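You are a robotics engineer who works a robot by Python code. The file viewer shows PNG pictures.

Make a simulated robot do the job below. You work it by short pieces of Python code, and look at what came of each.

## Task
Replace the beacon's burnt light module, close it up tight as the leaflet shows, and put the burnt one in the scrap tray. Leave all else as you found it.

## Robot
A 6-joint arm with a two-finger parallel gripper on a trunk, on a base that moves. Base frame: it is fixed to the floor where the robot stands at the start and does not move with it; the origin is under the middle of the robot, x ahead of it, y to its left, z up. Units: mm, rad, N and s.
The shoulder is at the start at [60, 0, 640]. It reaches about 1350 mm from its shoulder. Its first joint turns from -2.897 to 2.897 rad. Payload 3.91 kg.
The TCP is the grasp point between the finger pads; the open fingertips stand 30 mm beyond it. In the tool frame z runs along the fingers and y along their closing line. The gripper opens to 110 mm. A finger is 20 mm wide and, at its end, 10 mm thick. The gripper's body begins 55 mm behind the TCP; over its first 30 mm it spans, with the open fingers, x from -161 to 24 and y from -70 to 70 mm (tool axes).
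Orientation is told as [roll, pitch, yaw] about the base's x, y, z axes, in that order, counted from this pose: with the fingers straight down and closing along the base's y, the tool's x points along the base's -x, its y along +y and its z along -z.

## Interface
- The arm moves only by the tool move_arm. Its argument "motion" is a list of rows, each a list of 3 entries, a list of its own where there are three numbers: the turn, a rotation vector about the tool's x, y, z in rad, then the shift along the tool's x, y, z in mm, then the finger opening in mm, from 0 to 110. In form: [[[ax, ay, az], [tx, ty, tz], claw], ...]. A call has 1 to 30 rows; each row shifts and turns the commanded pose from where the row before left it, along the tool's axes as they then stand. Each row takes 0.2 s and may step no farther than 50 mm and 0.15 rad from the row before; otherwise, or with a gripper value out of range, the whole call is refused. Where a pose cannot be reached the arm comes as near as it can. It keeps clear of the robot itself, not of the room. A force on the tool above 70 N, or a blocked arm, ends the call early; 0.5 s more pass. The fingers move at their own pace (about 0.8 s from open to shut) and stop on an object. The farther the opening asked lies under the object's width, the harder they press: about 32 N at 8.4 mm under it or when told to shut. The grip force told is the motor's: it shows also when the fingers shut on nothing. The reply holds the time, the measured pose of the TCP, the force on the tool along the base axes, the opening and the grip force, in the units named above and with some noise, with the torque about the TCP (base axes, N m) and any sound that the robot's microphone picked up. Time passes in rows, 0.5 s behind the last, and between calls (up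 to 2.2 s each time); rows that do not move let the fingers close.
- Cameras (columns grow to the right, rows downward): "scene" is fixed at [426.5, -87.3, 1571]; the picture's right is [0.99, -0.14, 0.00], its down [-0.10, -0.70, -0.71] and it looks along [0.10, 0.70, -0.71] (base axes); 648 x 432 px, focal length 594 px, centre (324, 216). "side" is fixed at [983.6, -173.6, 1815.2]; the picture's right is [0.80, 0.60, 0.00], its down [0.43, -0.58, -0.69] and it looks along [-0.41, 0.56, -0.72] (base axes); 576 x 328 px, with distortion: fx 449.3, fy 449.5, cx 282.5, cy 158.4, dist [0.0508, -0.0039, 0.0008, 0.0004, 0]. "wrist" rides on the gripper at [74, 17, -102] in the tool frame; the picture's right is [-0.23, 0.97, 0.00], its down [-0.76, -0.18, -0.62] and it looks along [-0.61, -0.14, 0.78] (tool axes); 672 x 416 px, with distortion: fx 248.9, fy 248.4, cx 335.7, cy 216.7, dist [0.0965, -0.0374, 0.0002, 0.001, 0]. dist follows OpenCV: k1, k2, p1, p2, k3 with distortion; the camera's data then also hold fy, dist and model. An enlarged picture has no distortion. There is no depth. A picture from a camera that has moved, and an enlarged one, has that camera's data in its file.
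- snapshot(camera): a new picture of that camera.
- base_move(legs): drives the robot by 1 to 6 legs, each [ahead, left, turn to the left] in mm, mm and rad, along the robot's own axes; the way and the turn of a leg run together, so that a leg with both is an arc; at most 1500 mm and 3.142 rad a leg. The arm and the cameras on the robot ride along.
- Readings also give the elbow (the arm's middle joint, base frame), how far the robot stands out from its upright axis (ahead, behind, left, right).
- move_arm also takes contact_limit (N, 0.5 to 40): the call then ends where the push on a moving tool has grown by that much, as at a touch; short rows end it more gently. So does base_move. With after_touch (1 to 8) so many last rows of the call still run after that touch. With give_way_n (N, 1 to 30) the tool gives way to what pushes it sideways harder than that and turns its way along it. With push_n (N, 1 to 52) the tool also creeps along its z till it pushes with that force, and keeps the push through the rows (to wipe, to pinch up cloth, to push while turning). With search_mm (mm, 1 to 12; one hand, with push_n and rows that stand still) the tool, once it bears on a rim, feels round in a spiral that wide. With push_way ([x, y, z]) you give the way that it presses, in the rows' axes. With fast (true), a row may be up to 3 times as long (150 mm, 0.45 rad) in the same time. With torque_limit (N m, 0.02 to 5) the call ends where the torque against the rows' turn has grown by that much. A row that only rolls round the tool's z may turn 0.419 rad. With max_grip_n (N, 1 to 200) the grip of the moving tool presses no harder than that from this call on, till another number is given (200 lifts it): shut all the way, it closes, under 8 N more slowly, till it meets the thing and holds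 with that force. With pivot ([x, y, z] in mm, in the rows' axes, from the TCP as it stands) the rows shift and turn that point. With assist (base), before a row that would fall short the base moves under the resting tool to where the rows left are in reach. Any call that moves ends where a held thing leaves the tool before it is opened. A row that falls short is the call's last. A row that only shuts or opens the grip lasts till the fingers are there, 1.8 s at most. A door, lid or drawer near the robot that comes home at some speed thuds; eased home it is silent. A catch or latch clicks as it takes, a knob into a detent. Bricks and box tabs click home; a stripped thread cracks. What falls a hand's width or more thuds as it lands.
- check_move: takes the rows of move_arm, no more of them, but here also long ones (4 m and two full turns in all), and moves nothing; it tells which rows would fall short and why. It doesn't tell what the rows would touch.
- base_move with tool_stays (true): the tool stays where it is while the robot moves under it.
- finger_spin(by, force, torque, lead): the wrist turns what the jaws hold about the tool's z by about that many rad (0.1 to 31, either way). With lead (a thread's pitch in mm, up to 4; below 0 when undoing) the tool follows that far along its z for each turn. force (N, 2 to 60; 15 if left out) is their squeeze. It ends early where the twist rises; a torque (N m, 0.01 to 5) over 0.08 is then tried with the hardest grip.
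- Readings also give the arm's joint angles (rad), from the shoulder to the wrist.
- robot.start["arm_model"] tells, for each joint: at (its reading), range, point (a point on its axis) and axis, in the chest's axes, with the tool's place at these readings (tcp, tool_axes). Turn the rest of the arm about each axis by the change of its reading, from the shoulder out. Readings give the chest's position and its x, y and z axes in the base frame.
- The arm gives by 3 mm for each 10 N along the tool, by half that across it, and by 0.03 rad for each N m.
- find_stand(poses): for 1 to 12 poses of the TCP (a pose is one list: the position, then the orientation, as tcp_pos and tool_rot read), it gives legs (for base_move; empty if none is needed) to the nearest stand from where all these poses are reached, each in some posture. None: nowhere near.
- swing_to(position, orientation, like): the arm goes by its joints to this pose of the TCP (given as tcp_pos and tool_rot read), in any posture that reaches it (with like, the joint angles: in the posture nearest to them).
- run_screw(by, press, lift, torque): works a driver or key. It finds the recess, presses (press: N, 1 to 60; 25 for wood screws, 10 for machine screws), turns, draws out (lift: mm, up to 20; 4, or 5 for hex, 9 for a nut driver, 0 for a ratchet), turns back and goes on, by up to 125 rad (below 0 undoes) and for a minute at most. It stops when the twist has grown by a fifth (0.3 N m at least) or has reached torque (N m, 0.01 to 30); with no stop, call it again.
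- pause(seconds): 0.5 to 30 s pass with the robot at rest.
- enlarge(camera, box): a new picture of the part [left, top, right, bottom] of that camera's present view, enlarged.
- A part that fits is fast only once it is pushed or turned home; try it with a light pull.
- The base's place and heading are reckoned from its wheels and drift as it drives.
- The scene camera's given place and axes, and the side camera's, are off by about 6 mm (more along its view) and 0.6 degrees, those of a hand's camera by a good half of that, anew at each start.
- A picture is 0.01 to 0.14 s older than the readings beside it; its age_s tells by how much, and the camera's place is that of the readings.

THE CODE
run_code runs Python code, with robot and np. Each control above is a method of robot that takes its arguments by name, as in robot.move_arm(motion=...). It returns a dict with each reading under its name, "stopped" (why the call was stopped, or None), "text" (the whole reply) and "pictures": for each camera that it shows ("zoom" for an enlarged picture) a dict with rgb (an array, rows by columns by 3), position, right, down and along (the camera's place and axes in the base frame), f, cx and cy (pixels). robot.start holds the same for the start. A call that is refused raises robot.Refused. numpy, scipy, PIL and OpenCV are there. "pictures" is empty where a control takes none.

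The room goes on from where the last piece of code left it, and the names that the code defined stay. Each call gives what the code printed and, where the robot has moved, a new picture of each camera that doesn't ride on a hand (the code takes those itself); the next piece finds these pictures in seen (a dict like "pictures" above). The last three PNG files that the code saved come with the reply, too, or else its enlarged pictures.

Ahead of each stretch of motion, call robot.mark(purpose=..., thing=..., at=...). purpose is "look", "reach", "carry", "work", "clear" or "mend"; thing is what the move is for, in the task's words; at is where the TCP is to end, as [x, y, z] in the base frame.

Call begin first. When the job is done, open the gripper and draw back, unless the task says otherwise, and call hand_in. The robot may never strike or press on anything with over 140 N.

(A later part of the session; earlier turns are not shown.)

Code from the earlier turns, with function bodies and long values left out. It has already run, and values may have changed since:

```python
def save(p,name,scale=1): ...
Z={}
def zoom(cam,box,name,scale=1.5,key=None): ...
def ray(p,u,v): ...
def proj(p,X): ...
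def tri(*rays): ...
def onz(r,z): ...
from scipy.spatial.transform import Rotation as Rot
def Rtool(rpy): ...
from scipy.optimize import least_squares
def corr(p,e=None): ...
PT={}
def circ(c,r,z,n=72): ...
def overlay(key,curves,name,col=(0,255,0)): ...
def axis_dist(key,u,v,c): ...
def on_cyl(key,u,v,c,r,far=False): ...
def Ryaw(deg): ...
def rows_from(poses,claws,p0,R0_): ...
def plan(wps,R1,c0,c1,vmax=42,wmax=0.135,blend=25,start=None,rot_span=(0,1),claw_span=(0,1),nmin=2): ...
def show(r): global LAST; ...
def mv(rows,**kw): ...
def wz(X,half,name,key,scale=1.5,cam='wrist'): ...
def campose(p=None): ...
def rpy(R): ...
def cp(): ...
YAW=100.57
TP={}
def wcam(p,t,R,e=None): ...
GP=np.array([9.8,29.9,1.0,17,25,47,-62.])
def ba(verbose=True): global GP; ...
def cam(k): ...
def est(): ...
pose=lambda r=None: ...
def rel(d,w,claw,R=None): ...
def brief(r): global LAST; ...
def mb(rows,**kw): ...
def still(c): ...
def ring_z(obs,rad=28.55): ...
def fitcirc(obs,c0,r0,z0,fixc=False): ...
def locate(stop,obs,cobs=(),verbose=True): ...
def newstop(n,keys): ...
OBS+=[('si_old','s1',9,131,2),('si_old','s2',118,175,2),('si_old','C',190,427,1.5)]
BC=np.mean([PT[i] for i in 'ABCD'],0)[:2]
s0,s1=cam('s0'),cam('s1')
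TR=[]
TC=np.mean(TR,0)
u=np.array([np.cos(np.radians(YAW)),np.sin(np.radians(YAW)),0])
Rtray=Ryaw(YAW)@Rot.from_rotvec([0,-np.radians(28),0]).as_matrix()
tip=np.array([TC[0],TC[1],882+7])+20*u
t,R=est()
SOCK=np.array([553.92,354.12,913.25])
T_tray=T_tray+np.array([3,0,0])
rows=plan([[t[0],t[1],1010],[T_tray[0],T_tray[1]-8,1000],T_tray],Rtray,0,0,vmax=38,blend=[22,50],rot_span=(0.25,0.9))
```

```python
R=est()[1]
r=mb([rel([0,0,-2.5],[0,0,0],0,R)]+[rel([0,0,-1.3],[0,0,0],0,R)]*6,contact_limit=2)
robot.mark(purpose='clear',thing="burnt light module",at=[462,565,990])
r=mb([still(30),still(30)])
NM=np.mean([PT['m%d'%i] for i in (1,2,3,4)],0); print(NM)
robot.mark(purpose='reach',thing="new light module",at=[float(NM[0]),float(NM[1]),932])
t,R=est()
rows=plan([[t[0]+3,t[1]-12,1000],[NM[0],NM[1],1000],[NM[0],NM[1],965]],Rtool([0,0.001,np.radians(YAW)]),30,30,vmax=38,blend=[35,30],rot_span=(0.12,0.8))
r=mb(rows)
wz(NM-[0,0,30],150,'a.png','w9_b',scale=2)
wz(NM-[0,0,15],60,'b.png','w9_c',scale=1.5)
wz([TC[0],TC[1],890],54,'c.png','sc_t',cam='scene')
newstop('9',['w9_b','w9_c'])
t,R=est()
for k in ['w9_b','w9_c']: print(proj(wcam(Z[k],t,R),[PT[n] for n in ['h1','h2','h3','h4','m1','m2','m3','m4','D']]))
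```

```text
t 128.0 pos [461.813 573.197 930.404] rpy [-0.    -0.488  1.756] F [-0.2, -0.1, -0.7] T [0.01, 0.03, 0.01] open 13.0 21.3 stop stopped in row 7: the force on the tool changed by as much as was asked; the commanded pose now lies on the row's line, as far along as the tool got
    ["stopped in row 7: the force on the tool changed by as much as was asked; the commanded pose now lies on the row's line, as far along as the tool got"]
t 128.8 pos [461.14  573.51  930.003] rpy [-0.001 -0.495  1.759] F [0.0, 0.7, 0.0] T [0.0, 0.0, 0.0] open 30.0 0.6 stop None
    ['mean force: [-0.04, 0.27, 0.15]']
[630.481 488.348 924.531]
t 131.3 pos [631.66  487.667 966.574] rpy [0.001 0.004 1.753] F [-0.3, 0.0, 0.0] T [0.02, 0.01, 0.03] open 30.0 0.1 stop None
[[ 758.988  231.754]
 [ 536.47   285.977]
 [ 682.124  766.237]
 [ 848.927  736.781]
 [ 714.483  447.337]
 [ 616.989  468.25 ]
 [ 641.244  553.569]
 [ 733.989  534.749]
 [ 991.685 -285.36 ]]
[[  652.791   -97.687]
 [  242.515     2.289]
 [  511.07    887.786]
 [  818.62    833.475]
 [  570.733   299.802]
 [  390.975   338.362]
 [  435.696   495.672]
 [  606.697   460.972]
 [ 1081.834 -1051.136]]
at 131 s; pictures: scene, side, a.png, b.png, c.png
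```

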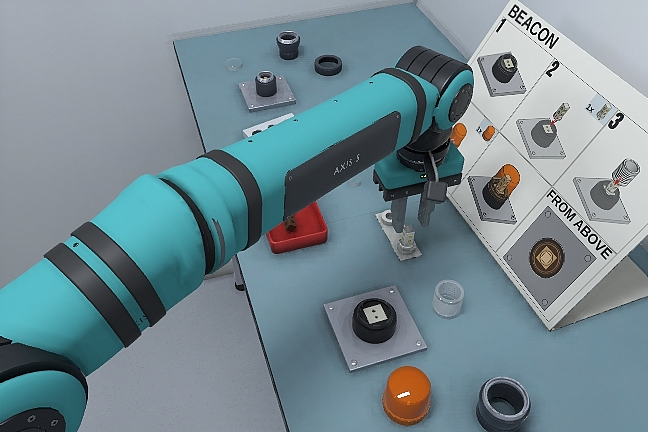

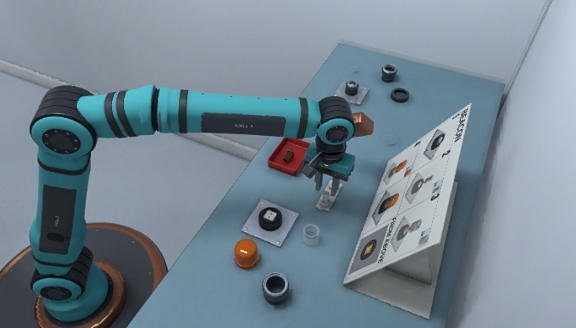

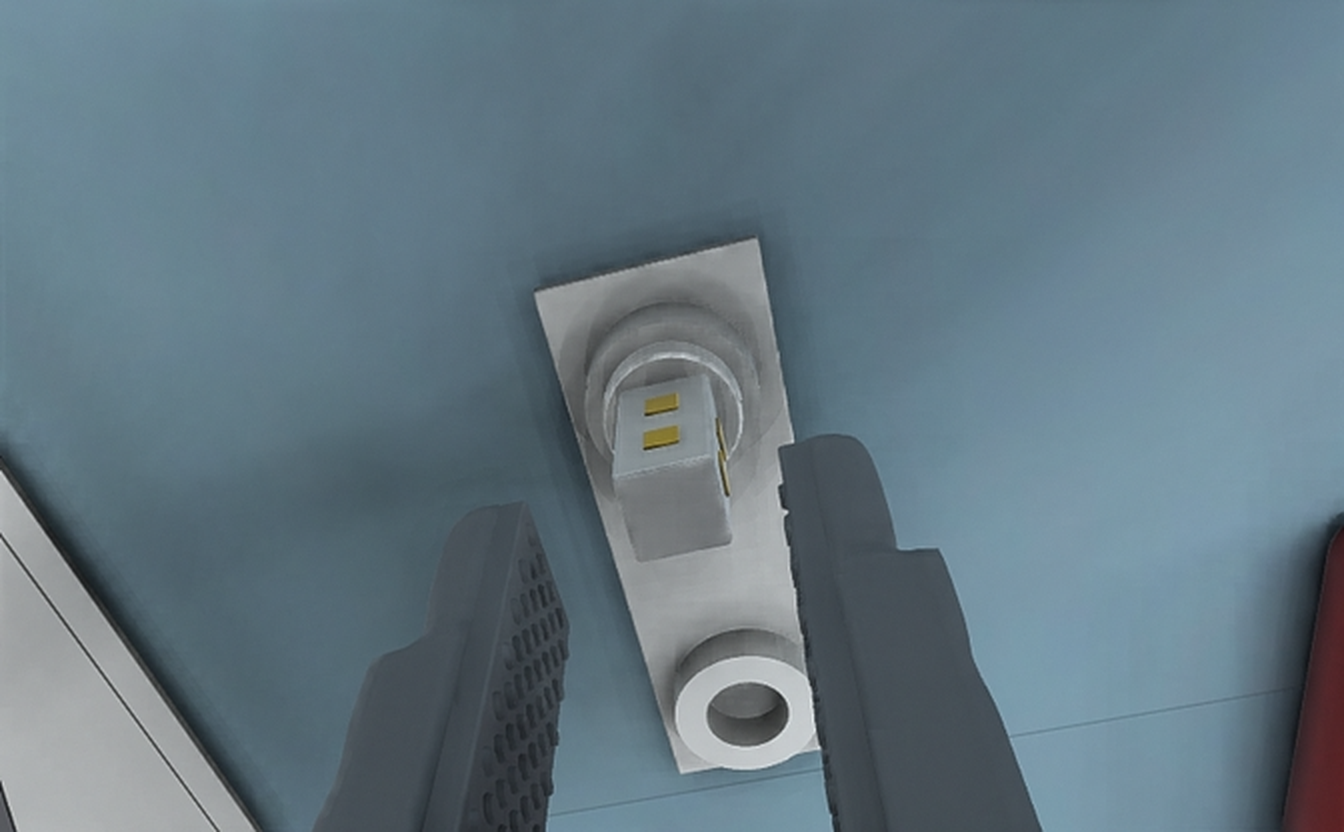

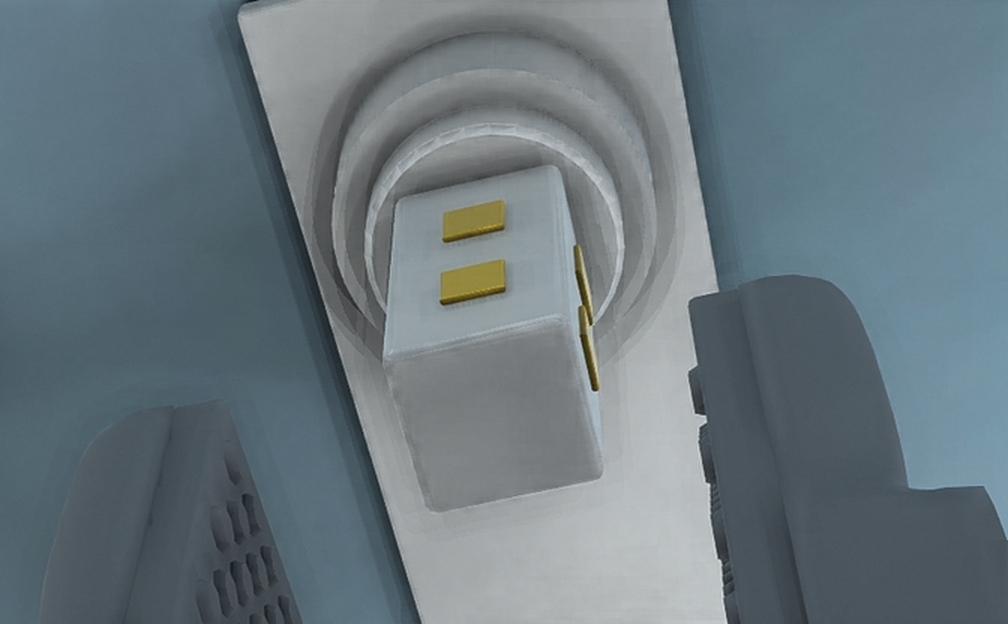

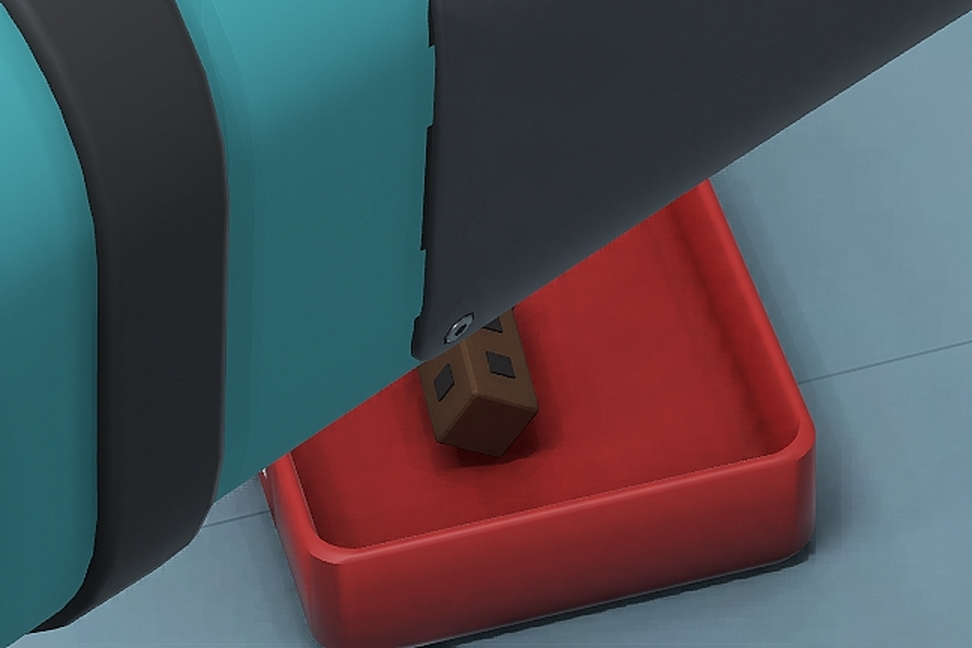

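```python
OBS+=[('w9_b','h1',757,238,1.5),('w9_b','h2',535,292,1.5),('w9_b','h3',682,773,1.5),('w9_b','ring',747.5,714,1.5),
      ('w9_c','m1',566,318,4),('w9_c','m2',387,359,4),('w9_c','m3',432,511,4),('w9_c','m4',602,476,4)]
OBS+=[('w6_b','B',929,153,1.5),('w6_b','C',306,318,1.5),('w6_b','A',968,702,1.5),('w6_c','s1',633,24,1.5),('w6_c','s2',283,100,1.5),
      ('w7_b','B',930,143,1.5),('w7_b','C',308,308,1.5),('w7_b','A',967,692,1.5),('w7_c','s1',635,5,1.5),('w7_c','s2',286,82,1.5),
      ('w8_c','s1',620,51,1.5),('w8_c','s2',316,122,1.5),('sc_g8','s1',401,564,2),('sc_g8','s2',687,484,2),('sc_g8','s4',291,324,2),('si_g8','s1',450,424,2),('si_g8','s2',623,494,2)]
ba()
BC=np.mean([PT[i] for i in 'ABCD'],0)[:2]
NM=np.mean([PT['m%d'%i] for i in (1,2,3,4)],0); print('new',NM,'socket centre',(PT['s2']+PT['s4'])/2)
# yaw of new and old module from the LED edges, each in the tool's frame
def led(key,uv,xface):
    o,d=ray(wcam(Z[key],np.zeros(3),np.eye(3)),*uv); return o+d*(xface-o[0])/d[0]
for key,stop,c,uvs in [('w9_c','9',NM,[(443,211),(501,199),(441,272),(503,260)]),('w7_c','7',SOCK,[(439,198),(510,185),(436,282),(513,268)])]:
    t,R=TP[stop]; x=(R.T@(c-t))[0]+7.6
    print(key,R.T@(c-t),[led(key,uv,x) for uv in uvs])
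```

```text
('w3_b', 'D') [-0.2  2.3]
('w1_b', -1, 1) [ 1.9 -4.8]
cost 54.5506026649845 gripper [  9.761  29.952   0.968  23.826  25.208  46.002 -64.045] {'foot': array([ 29.901, 887.612]), 'ringb': array([ 28.63 , 909.356])}
scene [ 2.517  4.162 -4.597] [-0.495 -0.628 -0.266] [1.207 1.249 1.289]
side [0.267 0.071 3.458] [ 0.252  0.015 -0.111] [1.607 1.757 1.913]
wrist [-0.216 -2.343  4.844] [-0.174 -0.112 -0.051] [0.149 0.308 0.47 ]
stop 0 [ 212.602  554.436 1096.634] [0.267 1.368 0.402] [0.486 0.473 0.45 ]
stop 1 [ 551.198  354.178 1007.368] [   1.625    4.936 1752.784] [0.211 0.243 0.288]
stop 2 [553.763 354.667 940.41 ] [  -1.896   -3.251 1752.36 ] [0.203 0.236 0.299]
stop 3 [553.856 352.674 993.017] [  -1.381    4.521 1756.68 ] [0.217 0.251 0.329]
stop 4 [552.494 355.82  954.057] [  -2.707    4.008 1756.511] [0.241 0.25  0.45 ]
stop 5 [557.005 354.995 986.814] [  -2.03     1.503 1753.823] [0.213 0.251 0.346]
stop 6 [553.058 354.777 954.359] [   0.825   -0.25  1753.964] [0.202 0.242 0.327]
stop 7 [553.926 354.79  954.752] [   3.971    1.751 1753.692] [0.203 0.244 0.324]
stop 8 [554.894 354.312 982.277] [   3.588    1.951 1753.931] [0.218 0.284 0.486]
stop 9 [631.488 487.084 966.003] [   0.96     3.964 1752.794] [0.306 0.37  0.469]
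A [500.202 391.108 888.701] [0.222 0.324 0.563]
B [517.093 300.683 888.697] [0.226 0.307 0.563]
C [607.517 317.55  888.698] [0.246 0.311 0.559]
D [590.635 407.977 888.68 ] [0.234 0.341 0.565]
h1 [616.821 466.108 881.59 ] [0.319 0.466 0.723]
h2 [651.748 472.647 881.583] [0.356 0.481 0.725]
h3 [632.634 574.697 881.608] [0.391 0.65  0.727]
h4 [597.715 568.15  881.588] [0.371 0.645 0.728]
m1 [625.382 481.091 924.395] [0.35  0.587 0.828]
m2 [638.413 483.561 924.411] [0.361 0.606 0.828]
m3 [635.941 496.639 924.409] [0.366 0.64  0.829]
m4 [622.911 494.173 924.397] [0.348 0.637 0.829]
o1 [548.51  345.875 948.276] [0.445 1.006 1.629]
o2 [561.668 348.616 948.127] [0.419 0.994 1.578]
o3 [559.321 362.194 947.007] [0.421 1.038 1.562]
o4 [546.121 360.018 946.405] [0.425 1.045 1.599]
ring [618.902 551.682 891.245] [0.369 0.804 0.956]
s1 [543.901 339.981 912.882] [0.201 0.336 0.636]
s2 [568.591 344.588 912.829] [0.208 0.343 0.639]
s4 [539.405 364.644 912.801] [0.219 0.522 0.869]
centre [553.862 354.33  888.694] side 91.98362742965455 ang 10.565734047378422
new [630.662 488.866 924.403] socket centre [553.998 354.616 912.815]
w9_c [-2.067  0.45  41.592] [array([ 5.533, -2.116, 62.762]), array([ 5.533,  2.626, 62.595]), array([ 5.533, -2.104, 51.659]), array([ 5.533,  2.702, 51.402])]
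w7_c [ 0.585 -0.037 41.503] [array([ 8.185, -2.361, 28.534]), array([ 8.185,  2.472, 28.274]), array([ 8.185, -2.302, 17.646]), array([ 8.185,  2.619, 17.441])]
at 131 s; pictures: none, as the robot has not moved
```

```python
t,R=TP['9']
tg=np.array([NM[0]+1.1,NM[1]-0.8,934.4])
rows=plan([[tg[0],tg[1],952],tg],Rtool([0,0.0005,np.radians(YAW+0.1)]),30,22,vmax=14,blend=5,start=(t,R),rot_span=(0,0.6))
r=mb(rows)
wz(NM-[0,0,30],150,'a.png','wa_b',scale=2)
wz(NM-[0,0,20],60,'b.png','wa_c',scale=1.5)
newstop('a',['wa_b','wa_c'])
t,R=est()
for k in ['wa_b']: print(proj(wcam(Z[k],t,R),[PT[n] for n in ['h1','h2','h3','h4','m1','m2','m3','m4','D']]))
```

```text
t 132.9 pos [630.522 487.664 934.485] rpy [0.001 0.    1.753] F [-0.6, 0.6, -0.3] T [-0.03, 0.01, 0.01] open 21.7 0.1 stop None
[[ 767.772  205.767]
 [ 511.151  265.827]
 [ 681.443  773.925]
 [ 865.878  743.944]
 [ 715.684  479.899]
 [ 600.461  503.219]
 [ 630.351  593.536]
 [ 739.012  572.987]
 [1055.537 -397.393]]
at 133 s; pictures: scene, side, a.png, b.png
```

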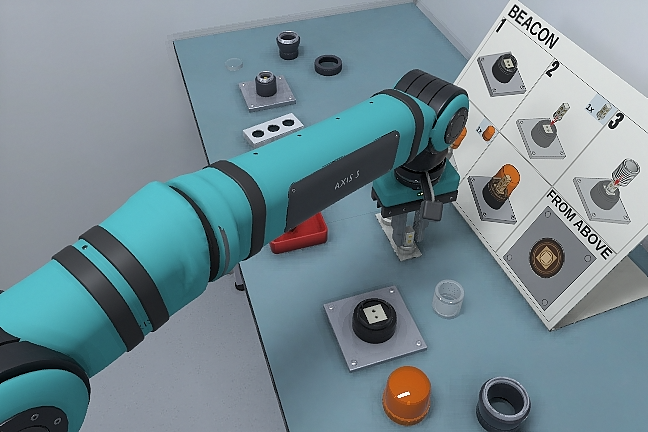

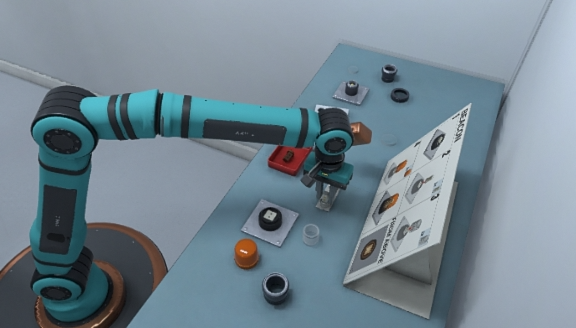

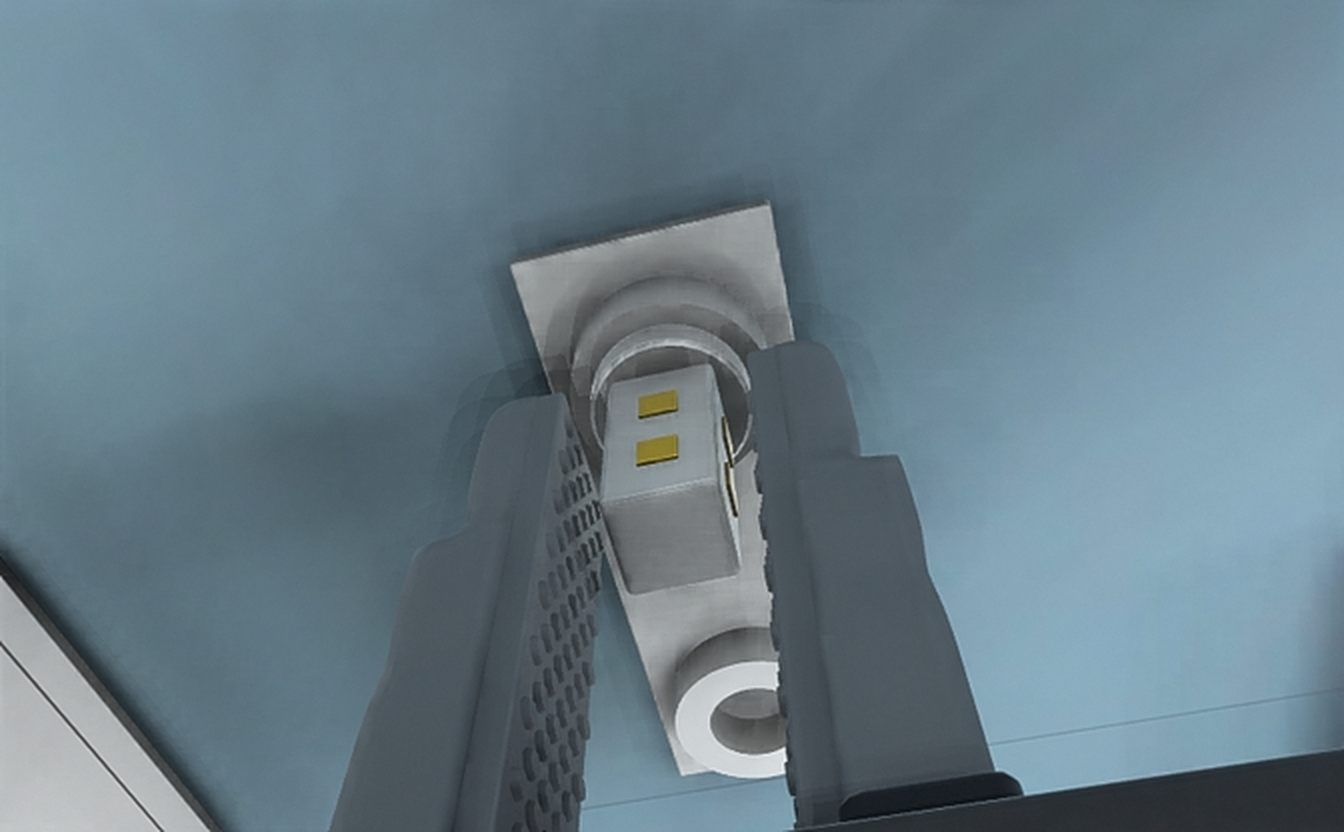

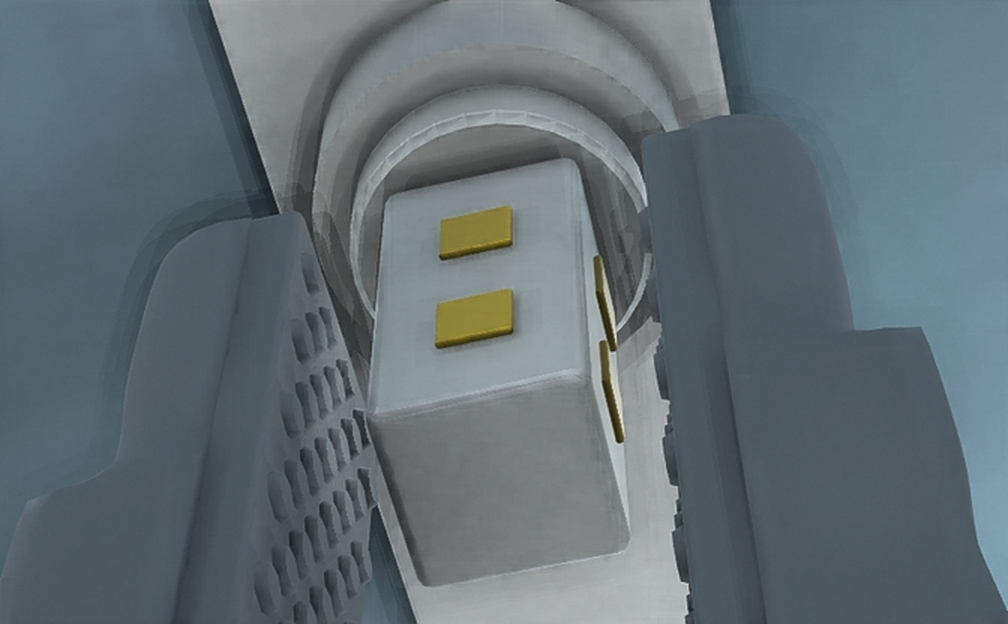

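```python
t,R=locate('a',[('wa_b','h1',769,205),('wa_b','h2',511,266),('wa_b','h3',682,775)])
print('module in tool',R.T@(NM-t))
d=np.array([NM[0]-t[0],NM[1]-t[1],-1.2])
r=mb([rel(d,[0,0,0],17,R),still(0)],max_grip_n=25)
robot.mark(purpose='carry',thing="new light module",at=[554,354.4,955])
r=mb([rel([0,0,z],[0,0,0],0,R) for z in (4,10,16,14,6)])
t,R=est()
wz(t+R@[0,0,35],60,'a.png','wb_c',scale=1.5)
wz(t+R@[0,0,40],24,'b.png','sc_gb',cam='scene')
wz(t+R@[0,0,40],24,'c.png','si_gb',cam='side',scale=2)
newstop('b',['wb_c','sc_gb','si_gb'])
for k in ['sc_gb','si_gb']: print(proj(cam(k),[t+R@np.array(q) for q in [(5,0,50),(-5,0,50),(0,5,50),(0,-5,50)]]))
```

```text
stop a [630.609 487.784 934.226] [0.001 0.    1.753] res 0.98
module in tool [-1.058 -0.259  9.822]
t 133.9 pos [629.966 489.565 934.491] rpy [-0.002  0.001  1.753] F [0.6, -0.1, 2.1] T [-0.01, -0.04, 0.04] open 13.1 21.9 stop None
t 135.3 pos [630.297 489.676 981.746] rpy [-0.002  0.002  1.753] F [-0.4, -0.3, 0.0] T [0.01, 0.03, 0.02] open 13.1 21.6 stop None
[[492.413 467.03 ]
 [436.952 373.064]
 [401.674 435.576]
 [527.329 404.199]]
[[563.064 418.383]
 [598.974 353.667]
 [537.456 369.986]
 [624.797 401.931]]
at 135 s; pictures: scene, side, a.png, b.png, c.png
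```

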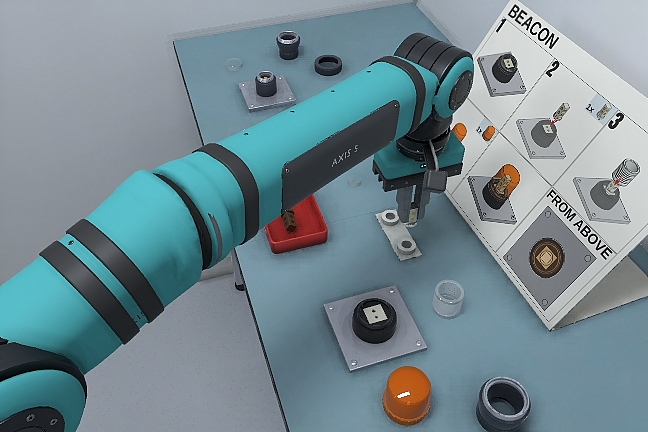

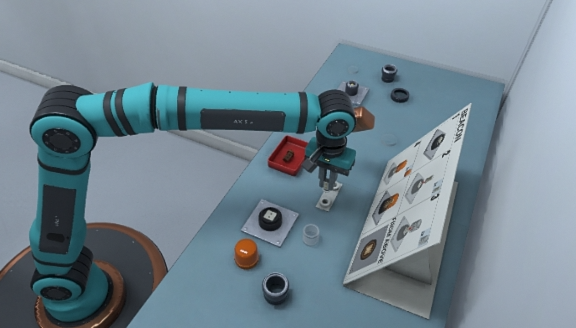

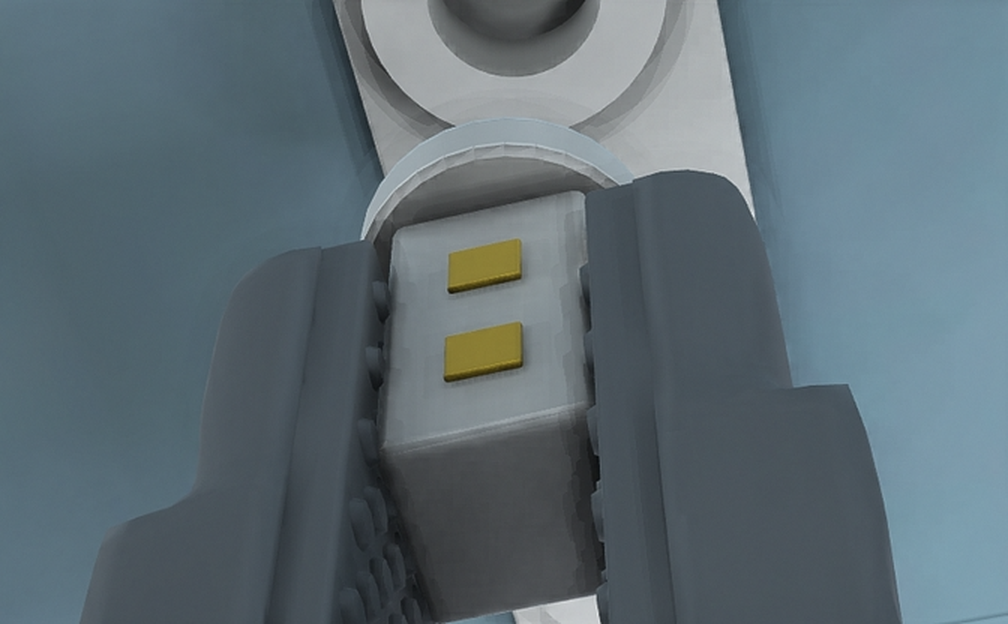

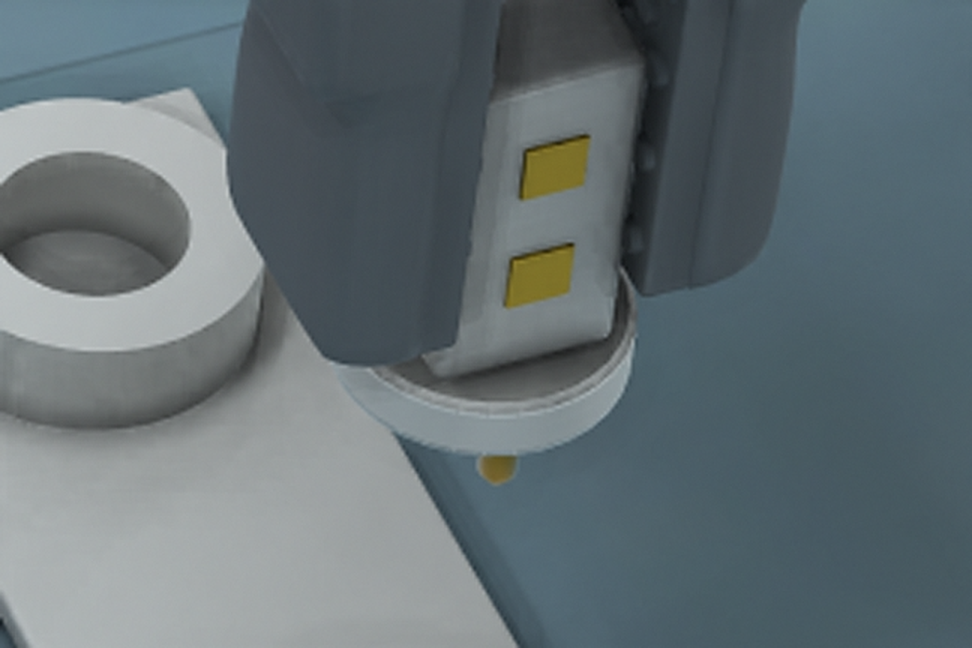

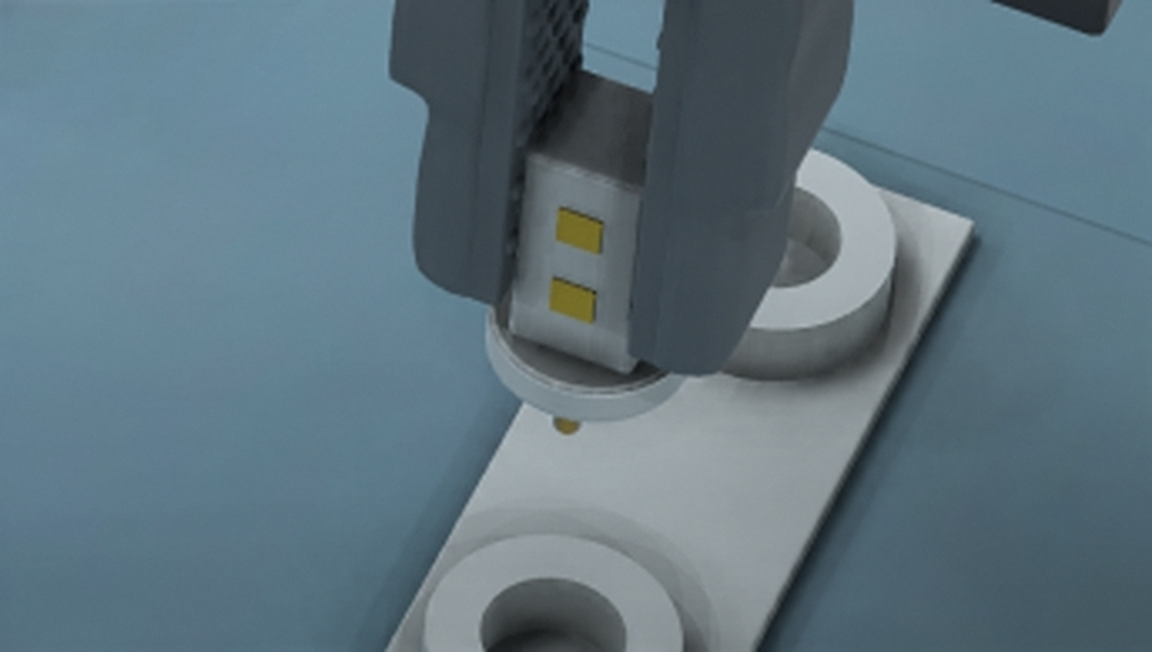

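```python
def fc(sx,sy,h): return np.array([sx*GP[0],sy*(h+GP[2]),GP[1]])
def inhand(sk,ik,pin,fing,h,R):
    # place of the pin in the tool's frame, from the finger corners in the same pictures
    P=tri(ray(cam(sk),*pin[0]),ray(cam(ik),*pin[1]))[0]
    t0_=P-R@[5,0,50]
    def res(x): return np.concatenate([proj(cam(k),x+R@fc(sx,sy,h))[0]-(u,v) for k,sx,sy,u,v in fing])
    s=least_squares(res,t0_); return R.T@(P-s.x),s.x,s.fun
print('old',inhand('sc_g8','si_g8',[(538,321),(560,332)],[('sc_g8',1,-1,660,190),('sc_g8',1,1,485,240),('si_g8',1,-1,594,280)],6.5,TP['8'][1]))
print('new',inhand('sc_gb','si_gb',[(497,478),(566,428)],[('sc_gb',1,-1,640,296),('sc_gb',1,1,456,344),('si_gb',1,-1,633,352),('si_gb',1,1,500,304)],6.5,R))
print([led('wb_c',uv,8.3) for uv in [(449,253),(519,239),(445,336),(522,322)]])
holes=[tri(ray(cam('sc_g8'),*a),ray(cam('si_g8'),*b))[0] for a,b in [((510,451),(561.5,416.5)),((465,355),(596,361))]]
print(holes,np.mean(holes,0), onz(ray(cam('w8_c'),488.5,174),912.85))
SOCK=np.array([554.0,354.5,912.85])
t7,R7=TP['7']
tg=np.array([t7[0]+0.3,t7[1]-0.3,969.5])
rows=plan([[tg[0],tg[1],990],tg],Rtool([0.001,0.001,np.radians(YAW+0.05)]),0,0,vmax=32,blend=16)
print(len(rows))
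r=mb(rows)
wz([BC[0],BC[1]-25,900],170,'a.png','wc_b',scale=2)
wz([BC[0],BC[1],925],60,'a.png','wc_c',scale=1.5)
wz([BC[0],BC[1],918],24,'b.png','sc_gc',cam='scene')
wz([BC[0],BC[1],918],24,'c.png','si_gc',cam='side',scale=2)
newstop('c',['wc_b','wc_c','sc_gc','si_gc'])
```

```text
old (array([ 5.457, -0.126, 49.821]), array([554.876, 354.009, 982.242]), array([ 0.504,  0.607, -0.659, -1.198, -0.369,  0.909]))
new (array([ 5.904,  0.113, 50.328]), array([630.715, 490.591, 980.825]), array([ 3.755,  0.205, -3.855, -0.24 , -0.12 ,  0.216,  0.244, -0.081]))
[array([ 8.3  , -2.219, 28.728]), array([ 8.3  ,  2.552, 28.633]), array([ 8.3  , -2.235, 17.952]), array([ 8.3  ,  2.696, 17.743])]
[array([554.907, 349.479, 912.998]), array([553.046, 359.204, 913.113])] [553.976 354.342 913.056] [554.808 349.664 912.85 ]
8
t 137.5 pos [555.812 353.626 972.763] rpy [ 0.005 -0.001  1.763] F [-0.4, 0.7, 0.8] T [0.0, 0.0, 0.02] open 13.1 21.8 stop None
at 138 s; pictures: scene, side, a.png, b.png, c.png
```

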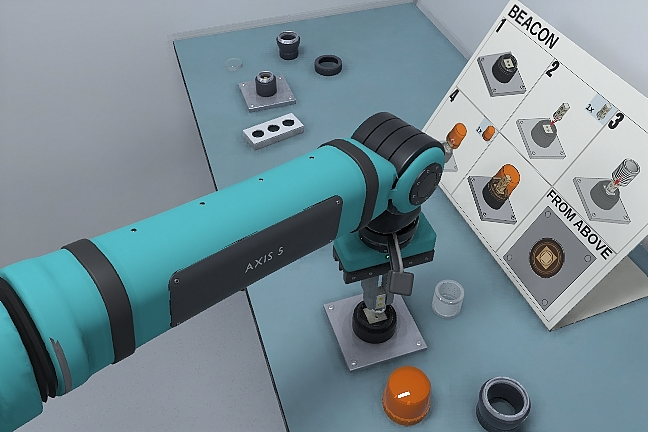

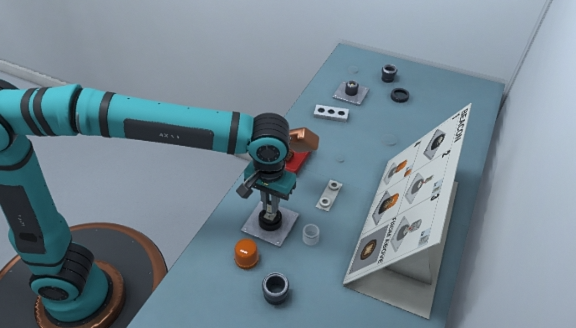

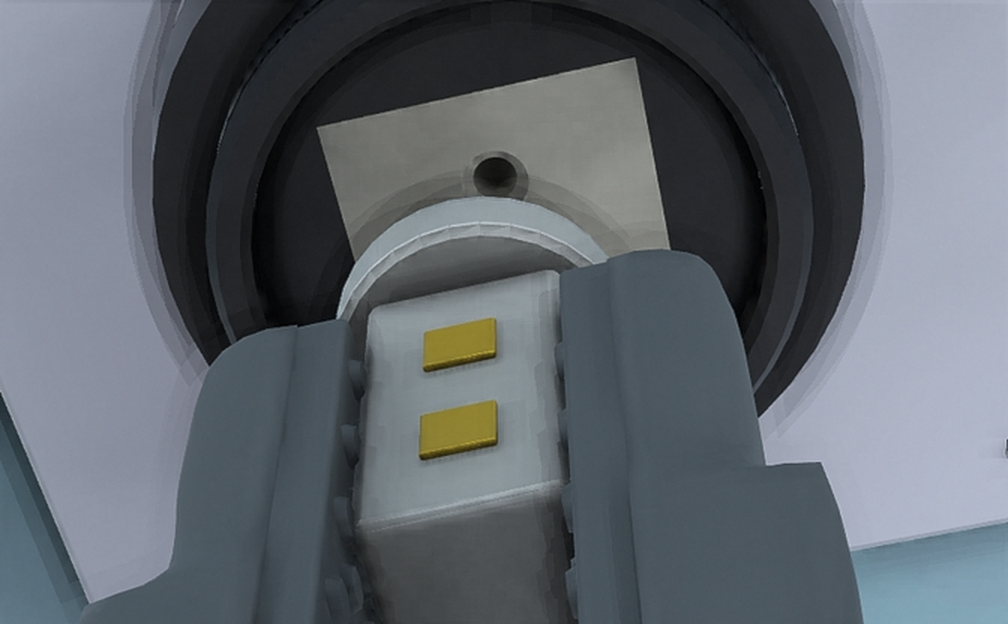

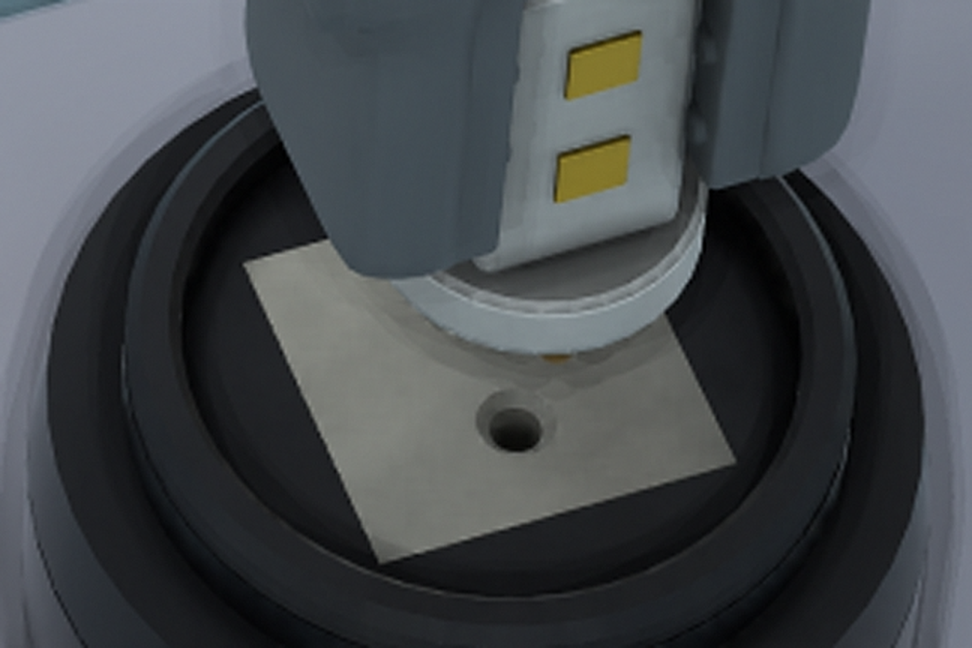

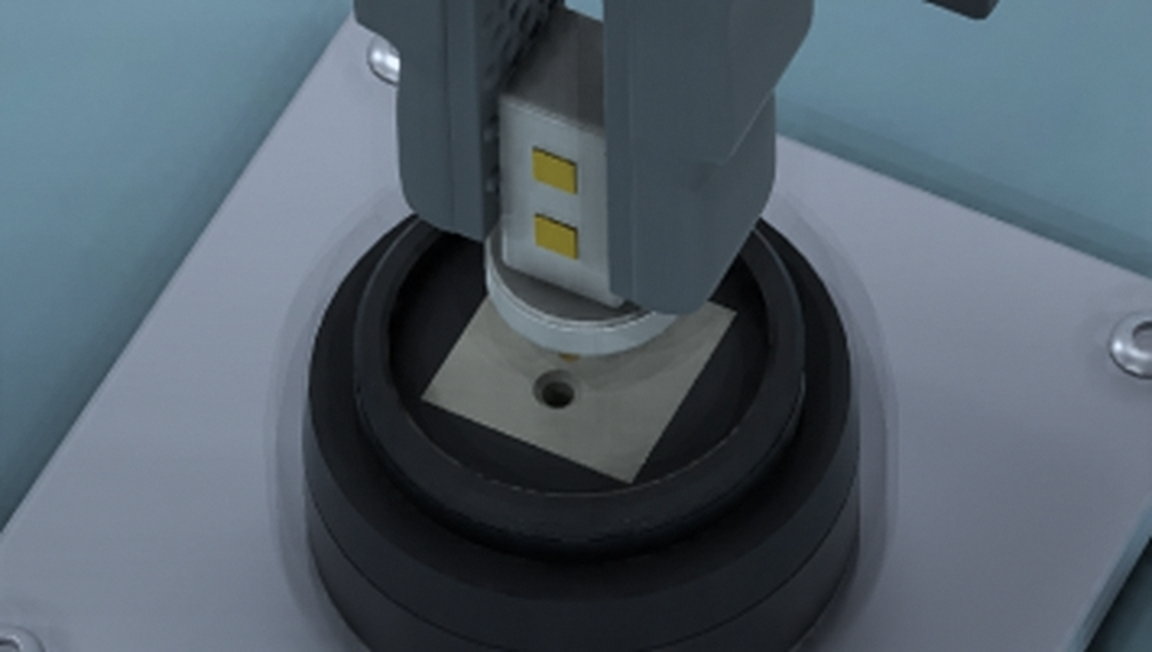

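```python
def T2(sk,a,ik,b): return tri(ray(cam(sk),*a),ray(cam(ik),*b))[0]
old=[T2('sc_g8',(572.5,82),'si_g8',(546,176)),T2('sc_g8',(564.5,167),'si_g8',(548,231))]
new=[T2('sc_gc',(604,65),'si_gc',(555,171)),T2('sc_gc',(592,168),'si_gc',(556,236))]
print(old,new)
d87=TP['8'][0]+TP['8'][1]@[8,0,25]-TP['7'][0]-TP['7'][1]@[8,0,25]
print('seated LEDs',old[0]-d87,old[1]-d87); print('offset now',new[0]-old[0]+d87,new[1]-old[1]+d87)
t,R=locate('c',[('wc_c','s1',636,58),('wc_c','s2',316,128)])
print('module axis foot',t+R@[0.8,0.05,42],'pin',t+R@[5.8,0.05,50.3],t+R@[-4.2,0.05,50.3])
print('near pin direct',T2('sc_gc',(556,352),'si_gc',(569,352)), 'hole',T2('sc_gc',(516,421),'si_gc',(555,388)))
save(Z['wc_b'],'a.png',2)
```

```text
[array([556.09 , 346.549, 966.64 ]), array([556.143, 346.506, 955.66 ])] [array([557.537, 346.896, 955.087]), array([557.456, 346.828, 944.221])]
seated LEDs [555.11  347.03  939.113] [555.163 346.987 928.133]
offset now [ 2.427 -0.134 15.974] [ 2.293 -0.158 16.088]
stop c [556.17  353.86  972.473] [ 0.005 -0.001  1.763] res 1.06
module axis foot [556.077 353.056 930.473] pin [556.992 348.146 922.17 ] [555.085 357.962 922.177]
near pin direct [556.914 348.925 921.494] hole [554.808 349.086 913.611]
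at 138 s; pictures: a.png
```

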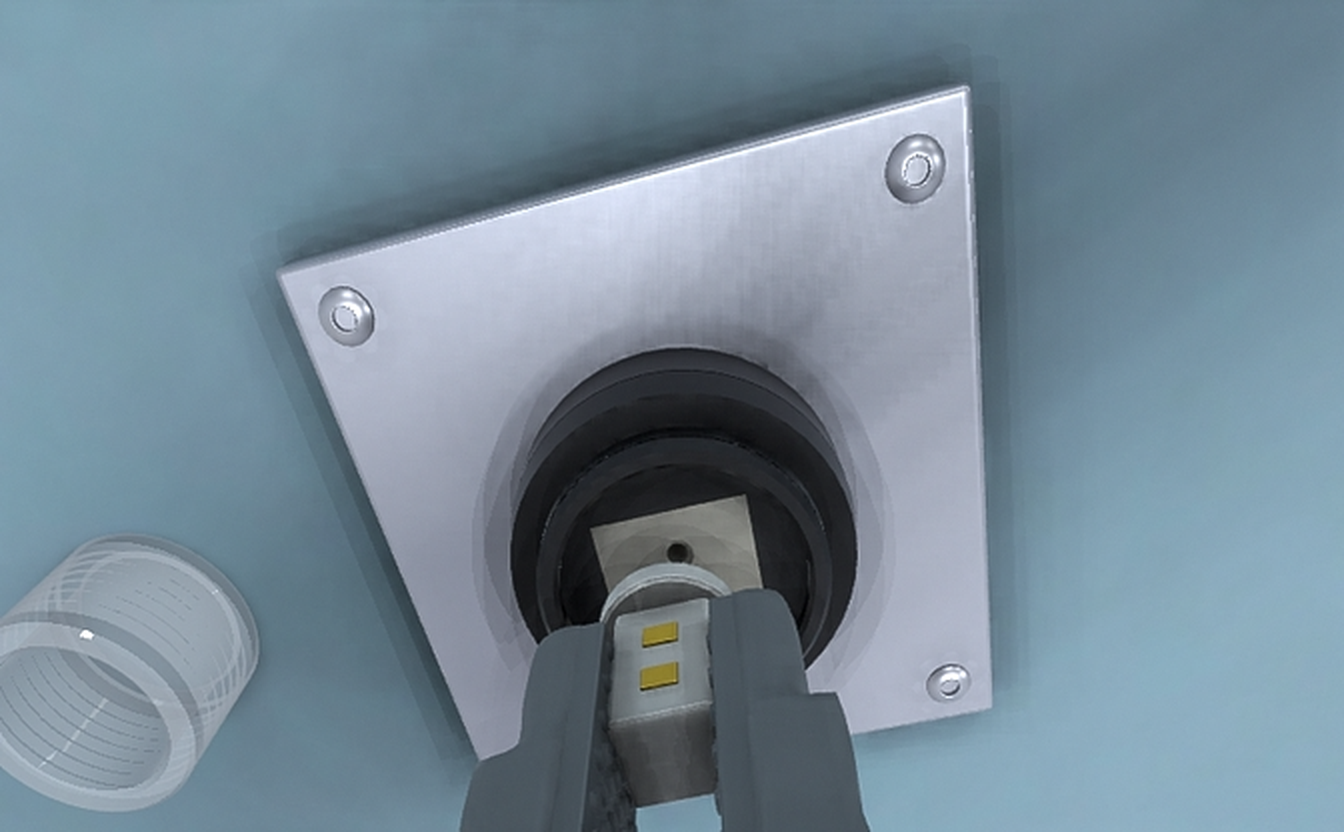

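```python
t,R=locate('c',[('wc_c','s1',636,58),('wc_c','s2',316,128),('wc_b','B',916,170),('wc_b','C',345,318),('wc_b','A',949,686)],[('foot','wc_b',685,348)])
mid=t+R@[0.7,0.05,50.3]; print('pins mid',mid,'holes',SOCK)
d=np.array([-2.0,0.6,-5.5]); w=np.array([-0.002,0.001,-0.006])
r=mb([rel(d*[0.7,0.7,0.5],w*0.7,0,R),rel(d*[0.3,0.3,0.5],w*0.3,0,R)])
wz([BC[0],BC[1],925],60,'b.png','wd_c',scale=1.5)
wz([BC[0],BC[1]-25,900],170,'a.png','wd_b',scale=2)
wz([BC[0],BC[1],925],24,'c.png','si_gd',cam='side',scale=2)
wz([BC[0],BC[1],925],24,'d.png','sc_gd',cam='scene')
newstop('d',['wd_b','wd_c','sc_gd','si_gd'])
```

```text
stop c [556.155 354.003 972.191] [ 0.005 -0.001  1.763] res 1.26
pins mid [555.998 353.303 921.891] holes [554.   354.5  912.85]
t 138.3 pos [553.291 356.122 964.608] rpy [0.005 0.002 1.753] F [0.1, 0.1, -0.1] T [-0.01, 0.03, -0.01] open 13.1 22.2 stop None
at 138 s; pictures: scene, side, a.png, c.png, d.png
```

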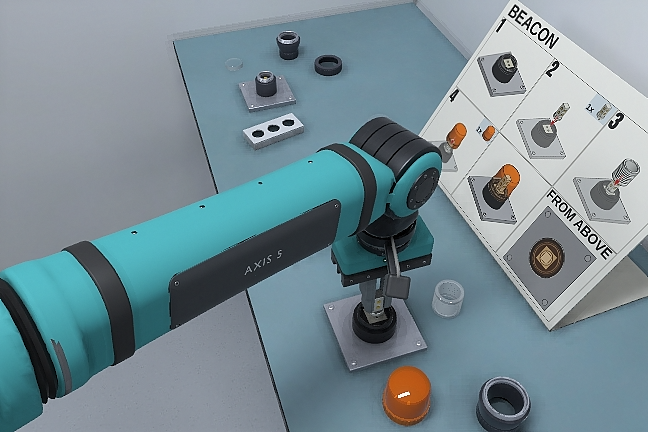

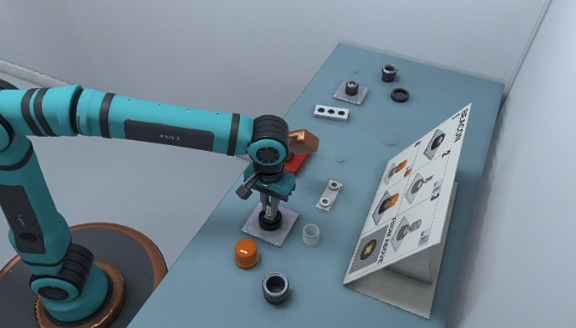

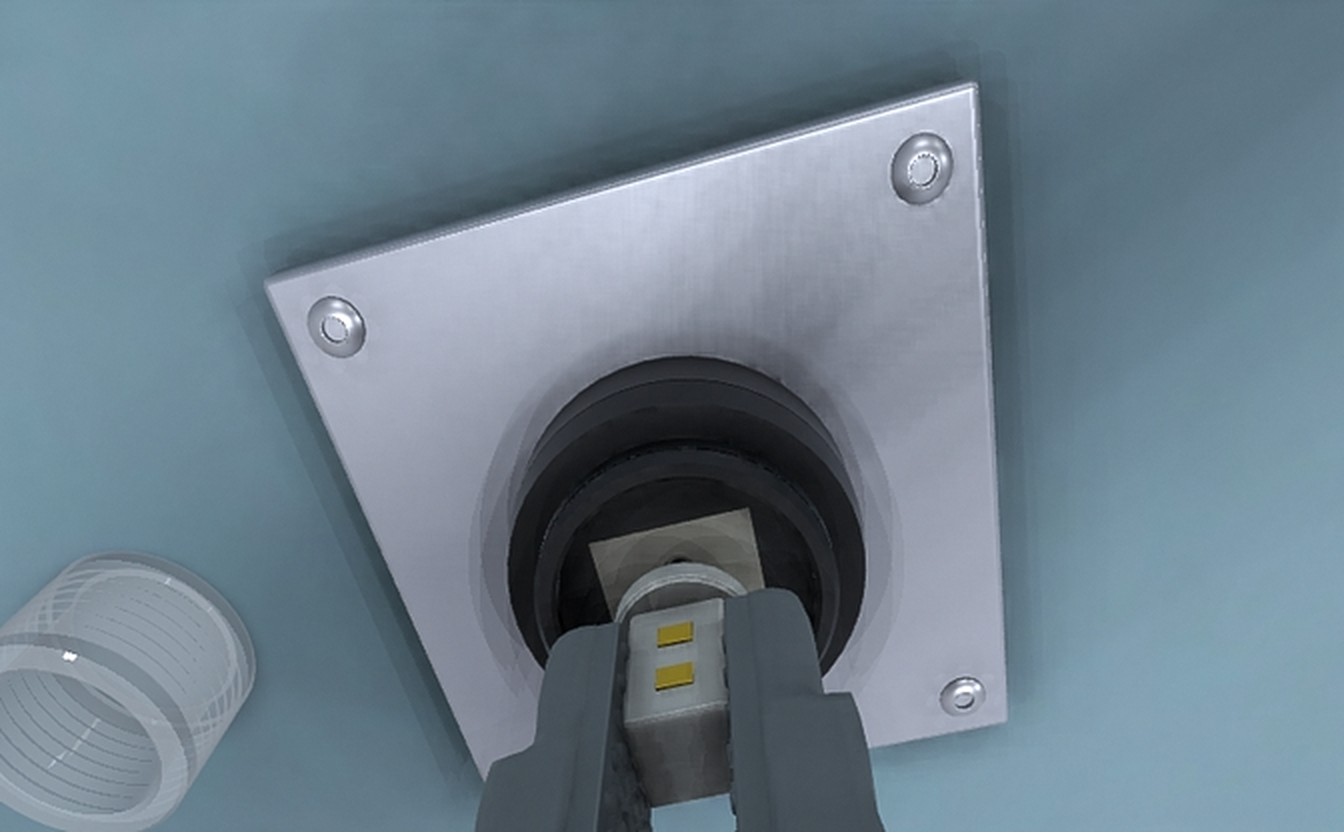

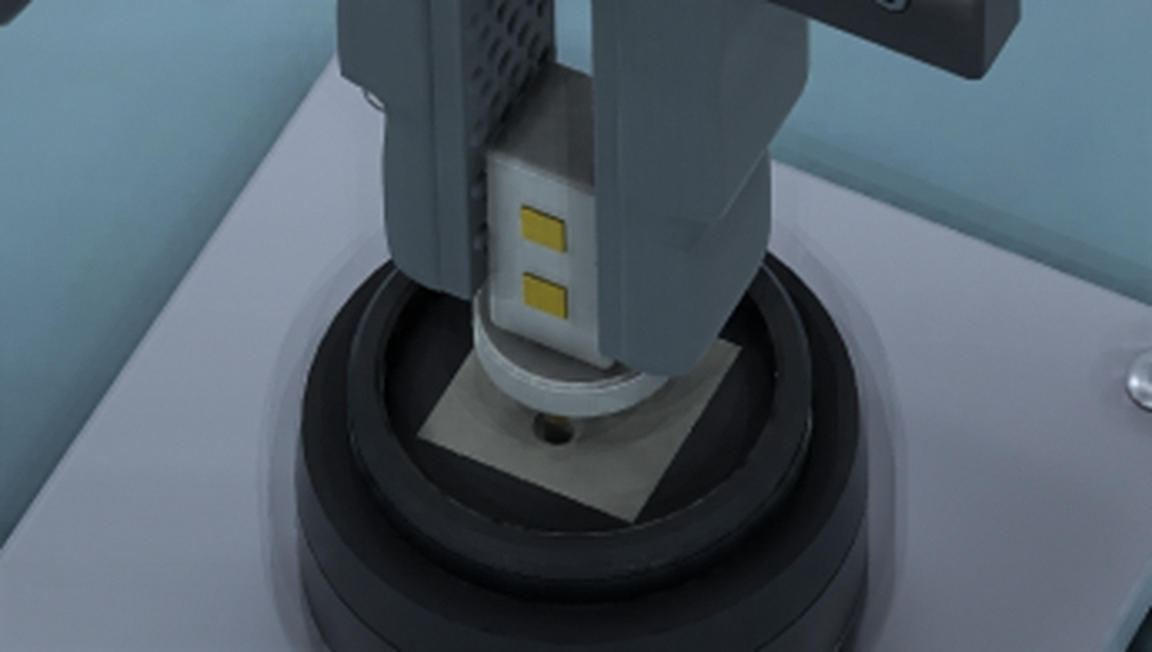

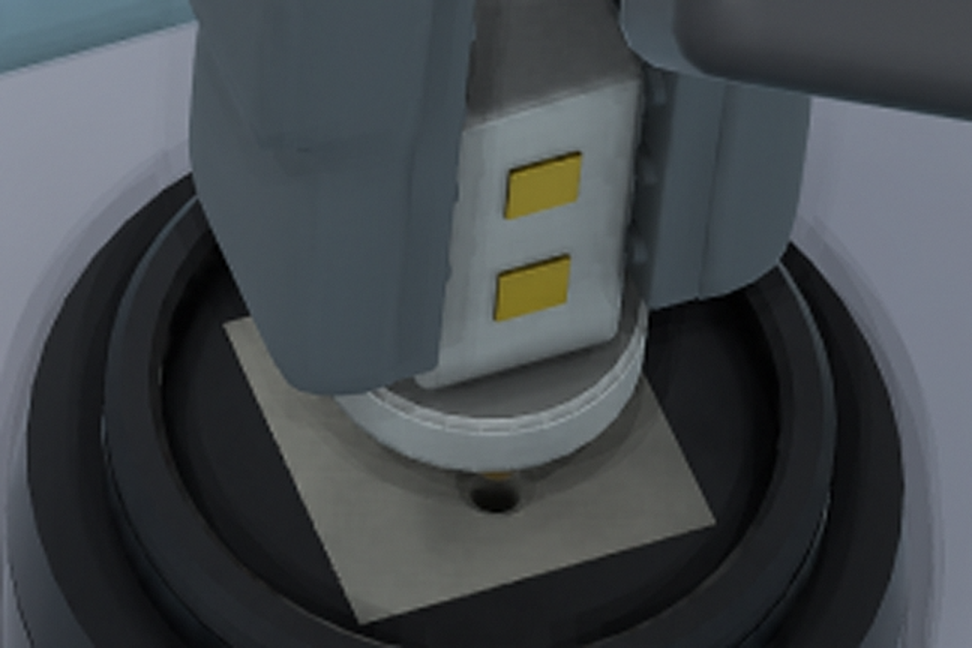

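```python
t,R=locate('d',[('wd_b','B',923,170),('wd_b','C',335,329),('wd_b','A',964,699),('wd_b','s1',749,507),('wd_b','s2',589,543)],[('foot','wd_b',688,356)])
mid=t+R@[0.7,0.05,50.3]; print('pins mid',mid,'holes',SOCK)
new=[T2('sc_gd',(543.5,186),'si_gd',(544,229)),T2('sc_gd',(532,288),'si_gd',(545.5,295))]
print('offset now',new[0]-old[0]+d87,new[1]-old[1]+d87)
print('near pin direct',T2('sc_gd',(496,471),'si_gd',(558,414)), 'hole',T2('sc_gd',(495,487),'si_gd',(555,426)))
```

```text
stop d [554.059 355.01  965.129] [0.005 0.003 1.753] res 1.79
pins mid [553.905 354.133 914.832] holes [554.   354.5  912.85]
offset now [0.367 0.52  9.274] [0.237 0.536 9.35 ]
near pin direct [554.784 349.561 914.651] hole [554.751 349.139 913.225]
at 138 s; pictures: none, as the robot has not moved
```

```python
robot.mark(purpose='work',thing="new light module",at=[554,354.9,955])
r=mb([rel([0,0,-1.5],[0,0,0],0,R)]*9,contact_limit=6)
wz([BC[0],BC[1],925],60,'b.png','we_c',scale=1.5)
wz([BC[0],BC[1],925],24,'d.png','sc_ge',cam='scene')
newstop('e',['we_c','sc_ge'])
```

```text
t 140.0 pos [553.412 354.194 961.714] rpy [0.003 0.002 1.752] F [0.9, -0.2, -0.5] T [-0.01, -0.09, -0.01] open 13.1 22.1 stop stopped in row 6: the force on the tool changed by as much as was asked; the commanded pose now lies on the row's line, as far along as the tool got
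    ["stopped in row 6: the force on the tool changed by as much as was asked; the commanded pose now lies on the row's line, as far along as the tool got"]
at 140 s; pictures: scene, side, b.png, d.png
```

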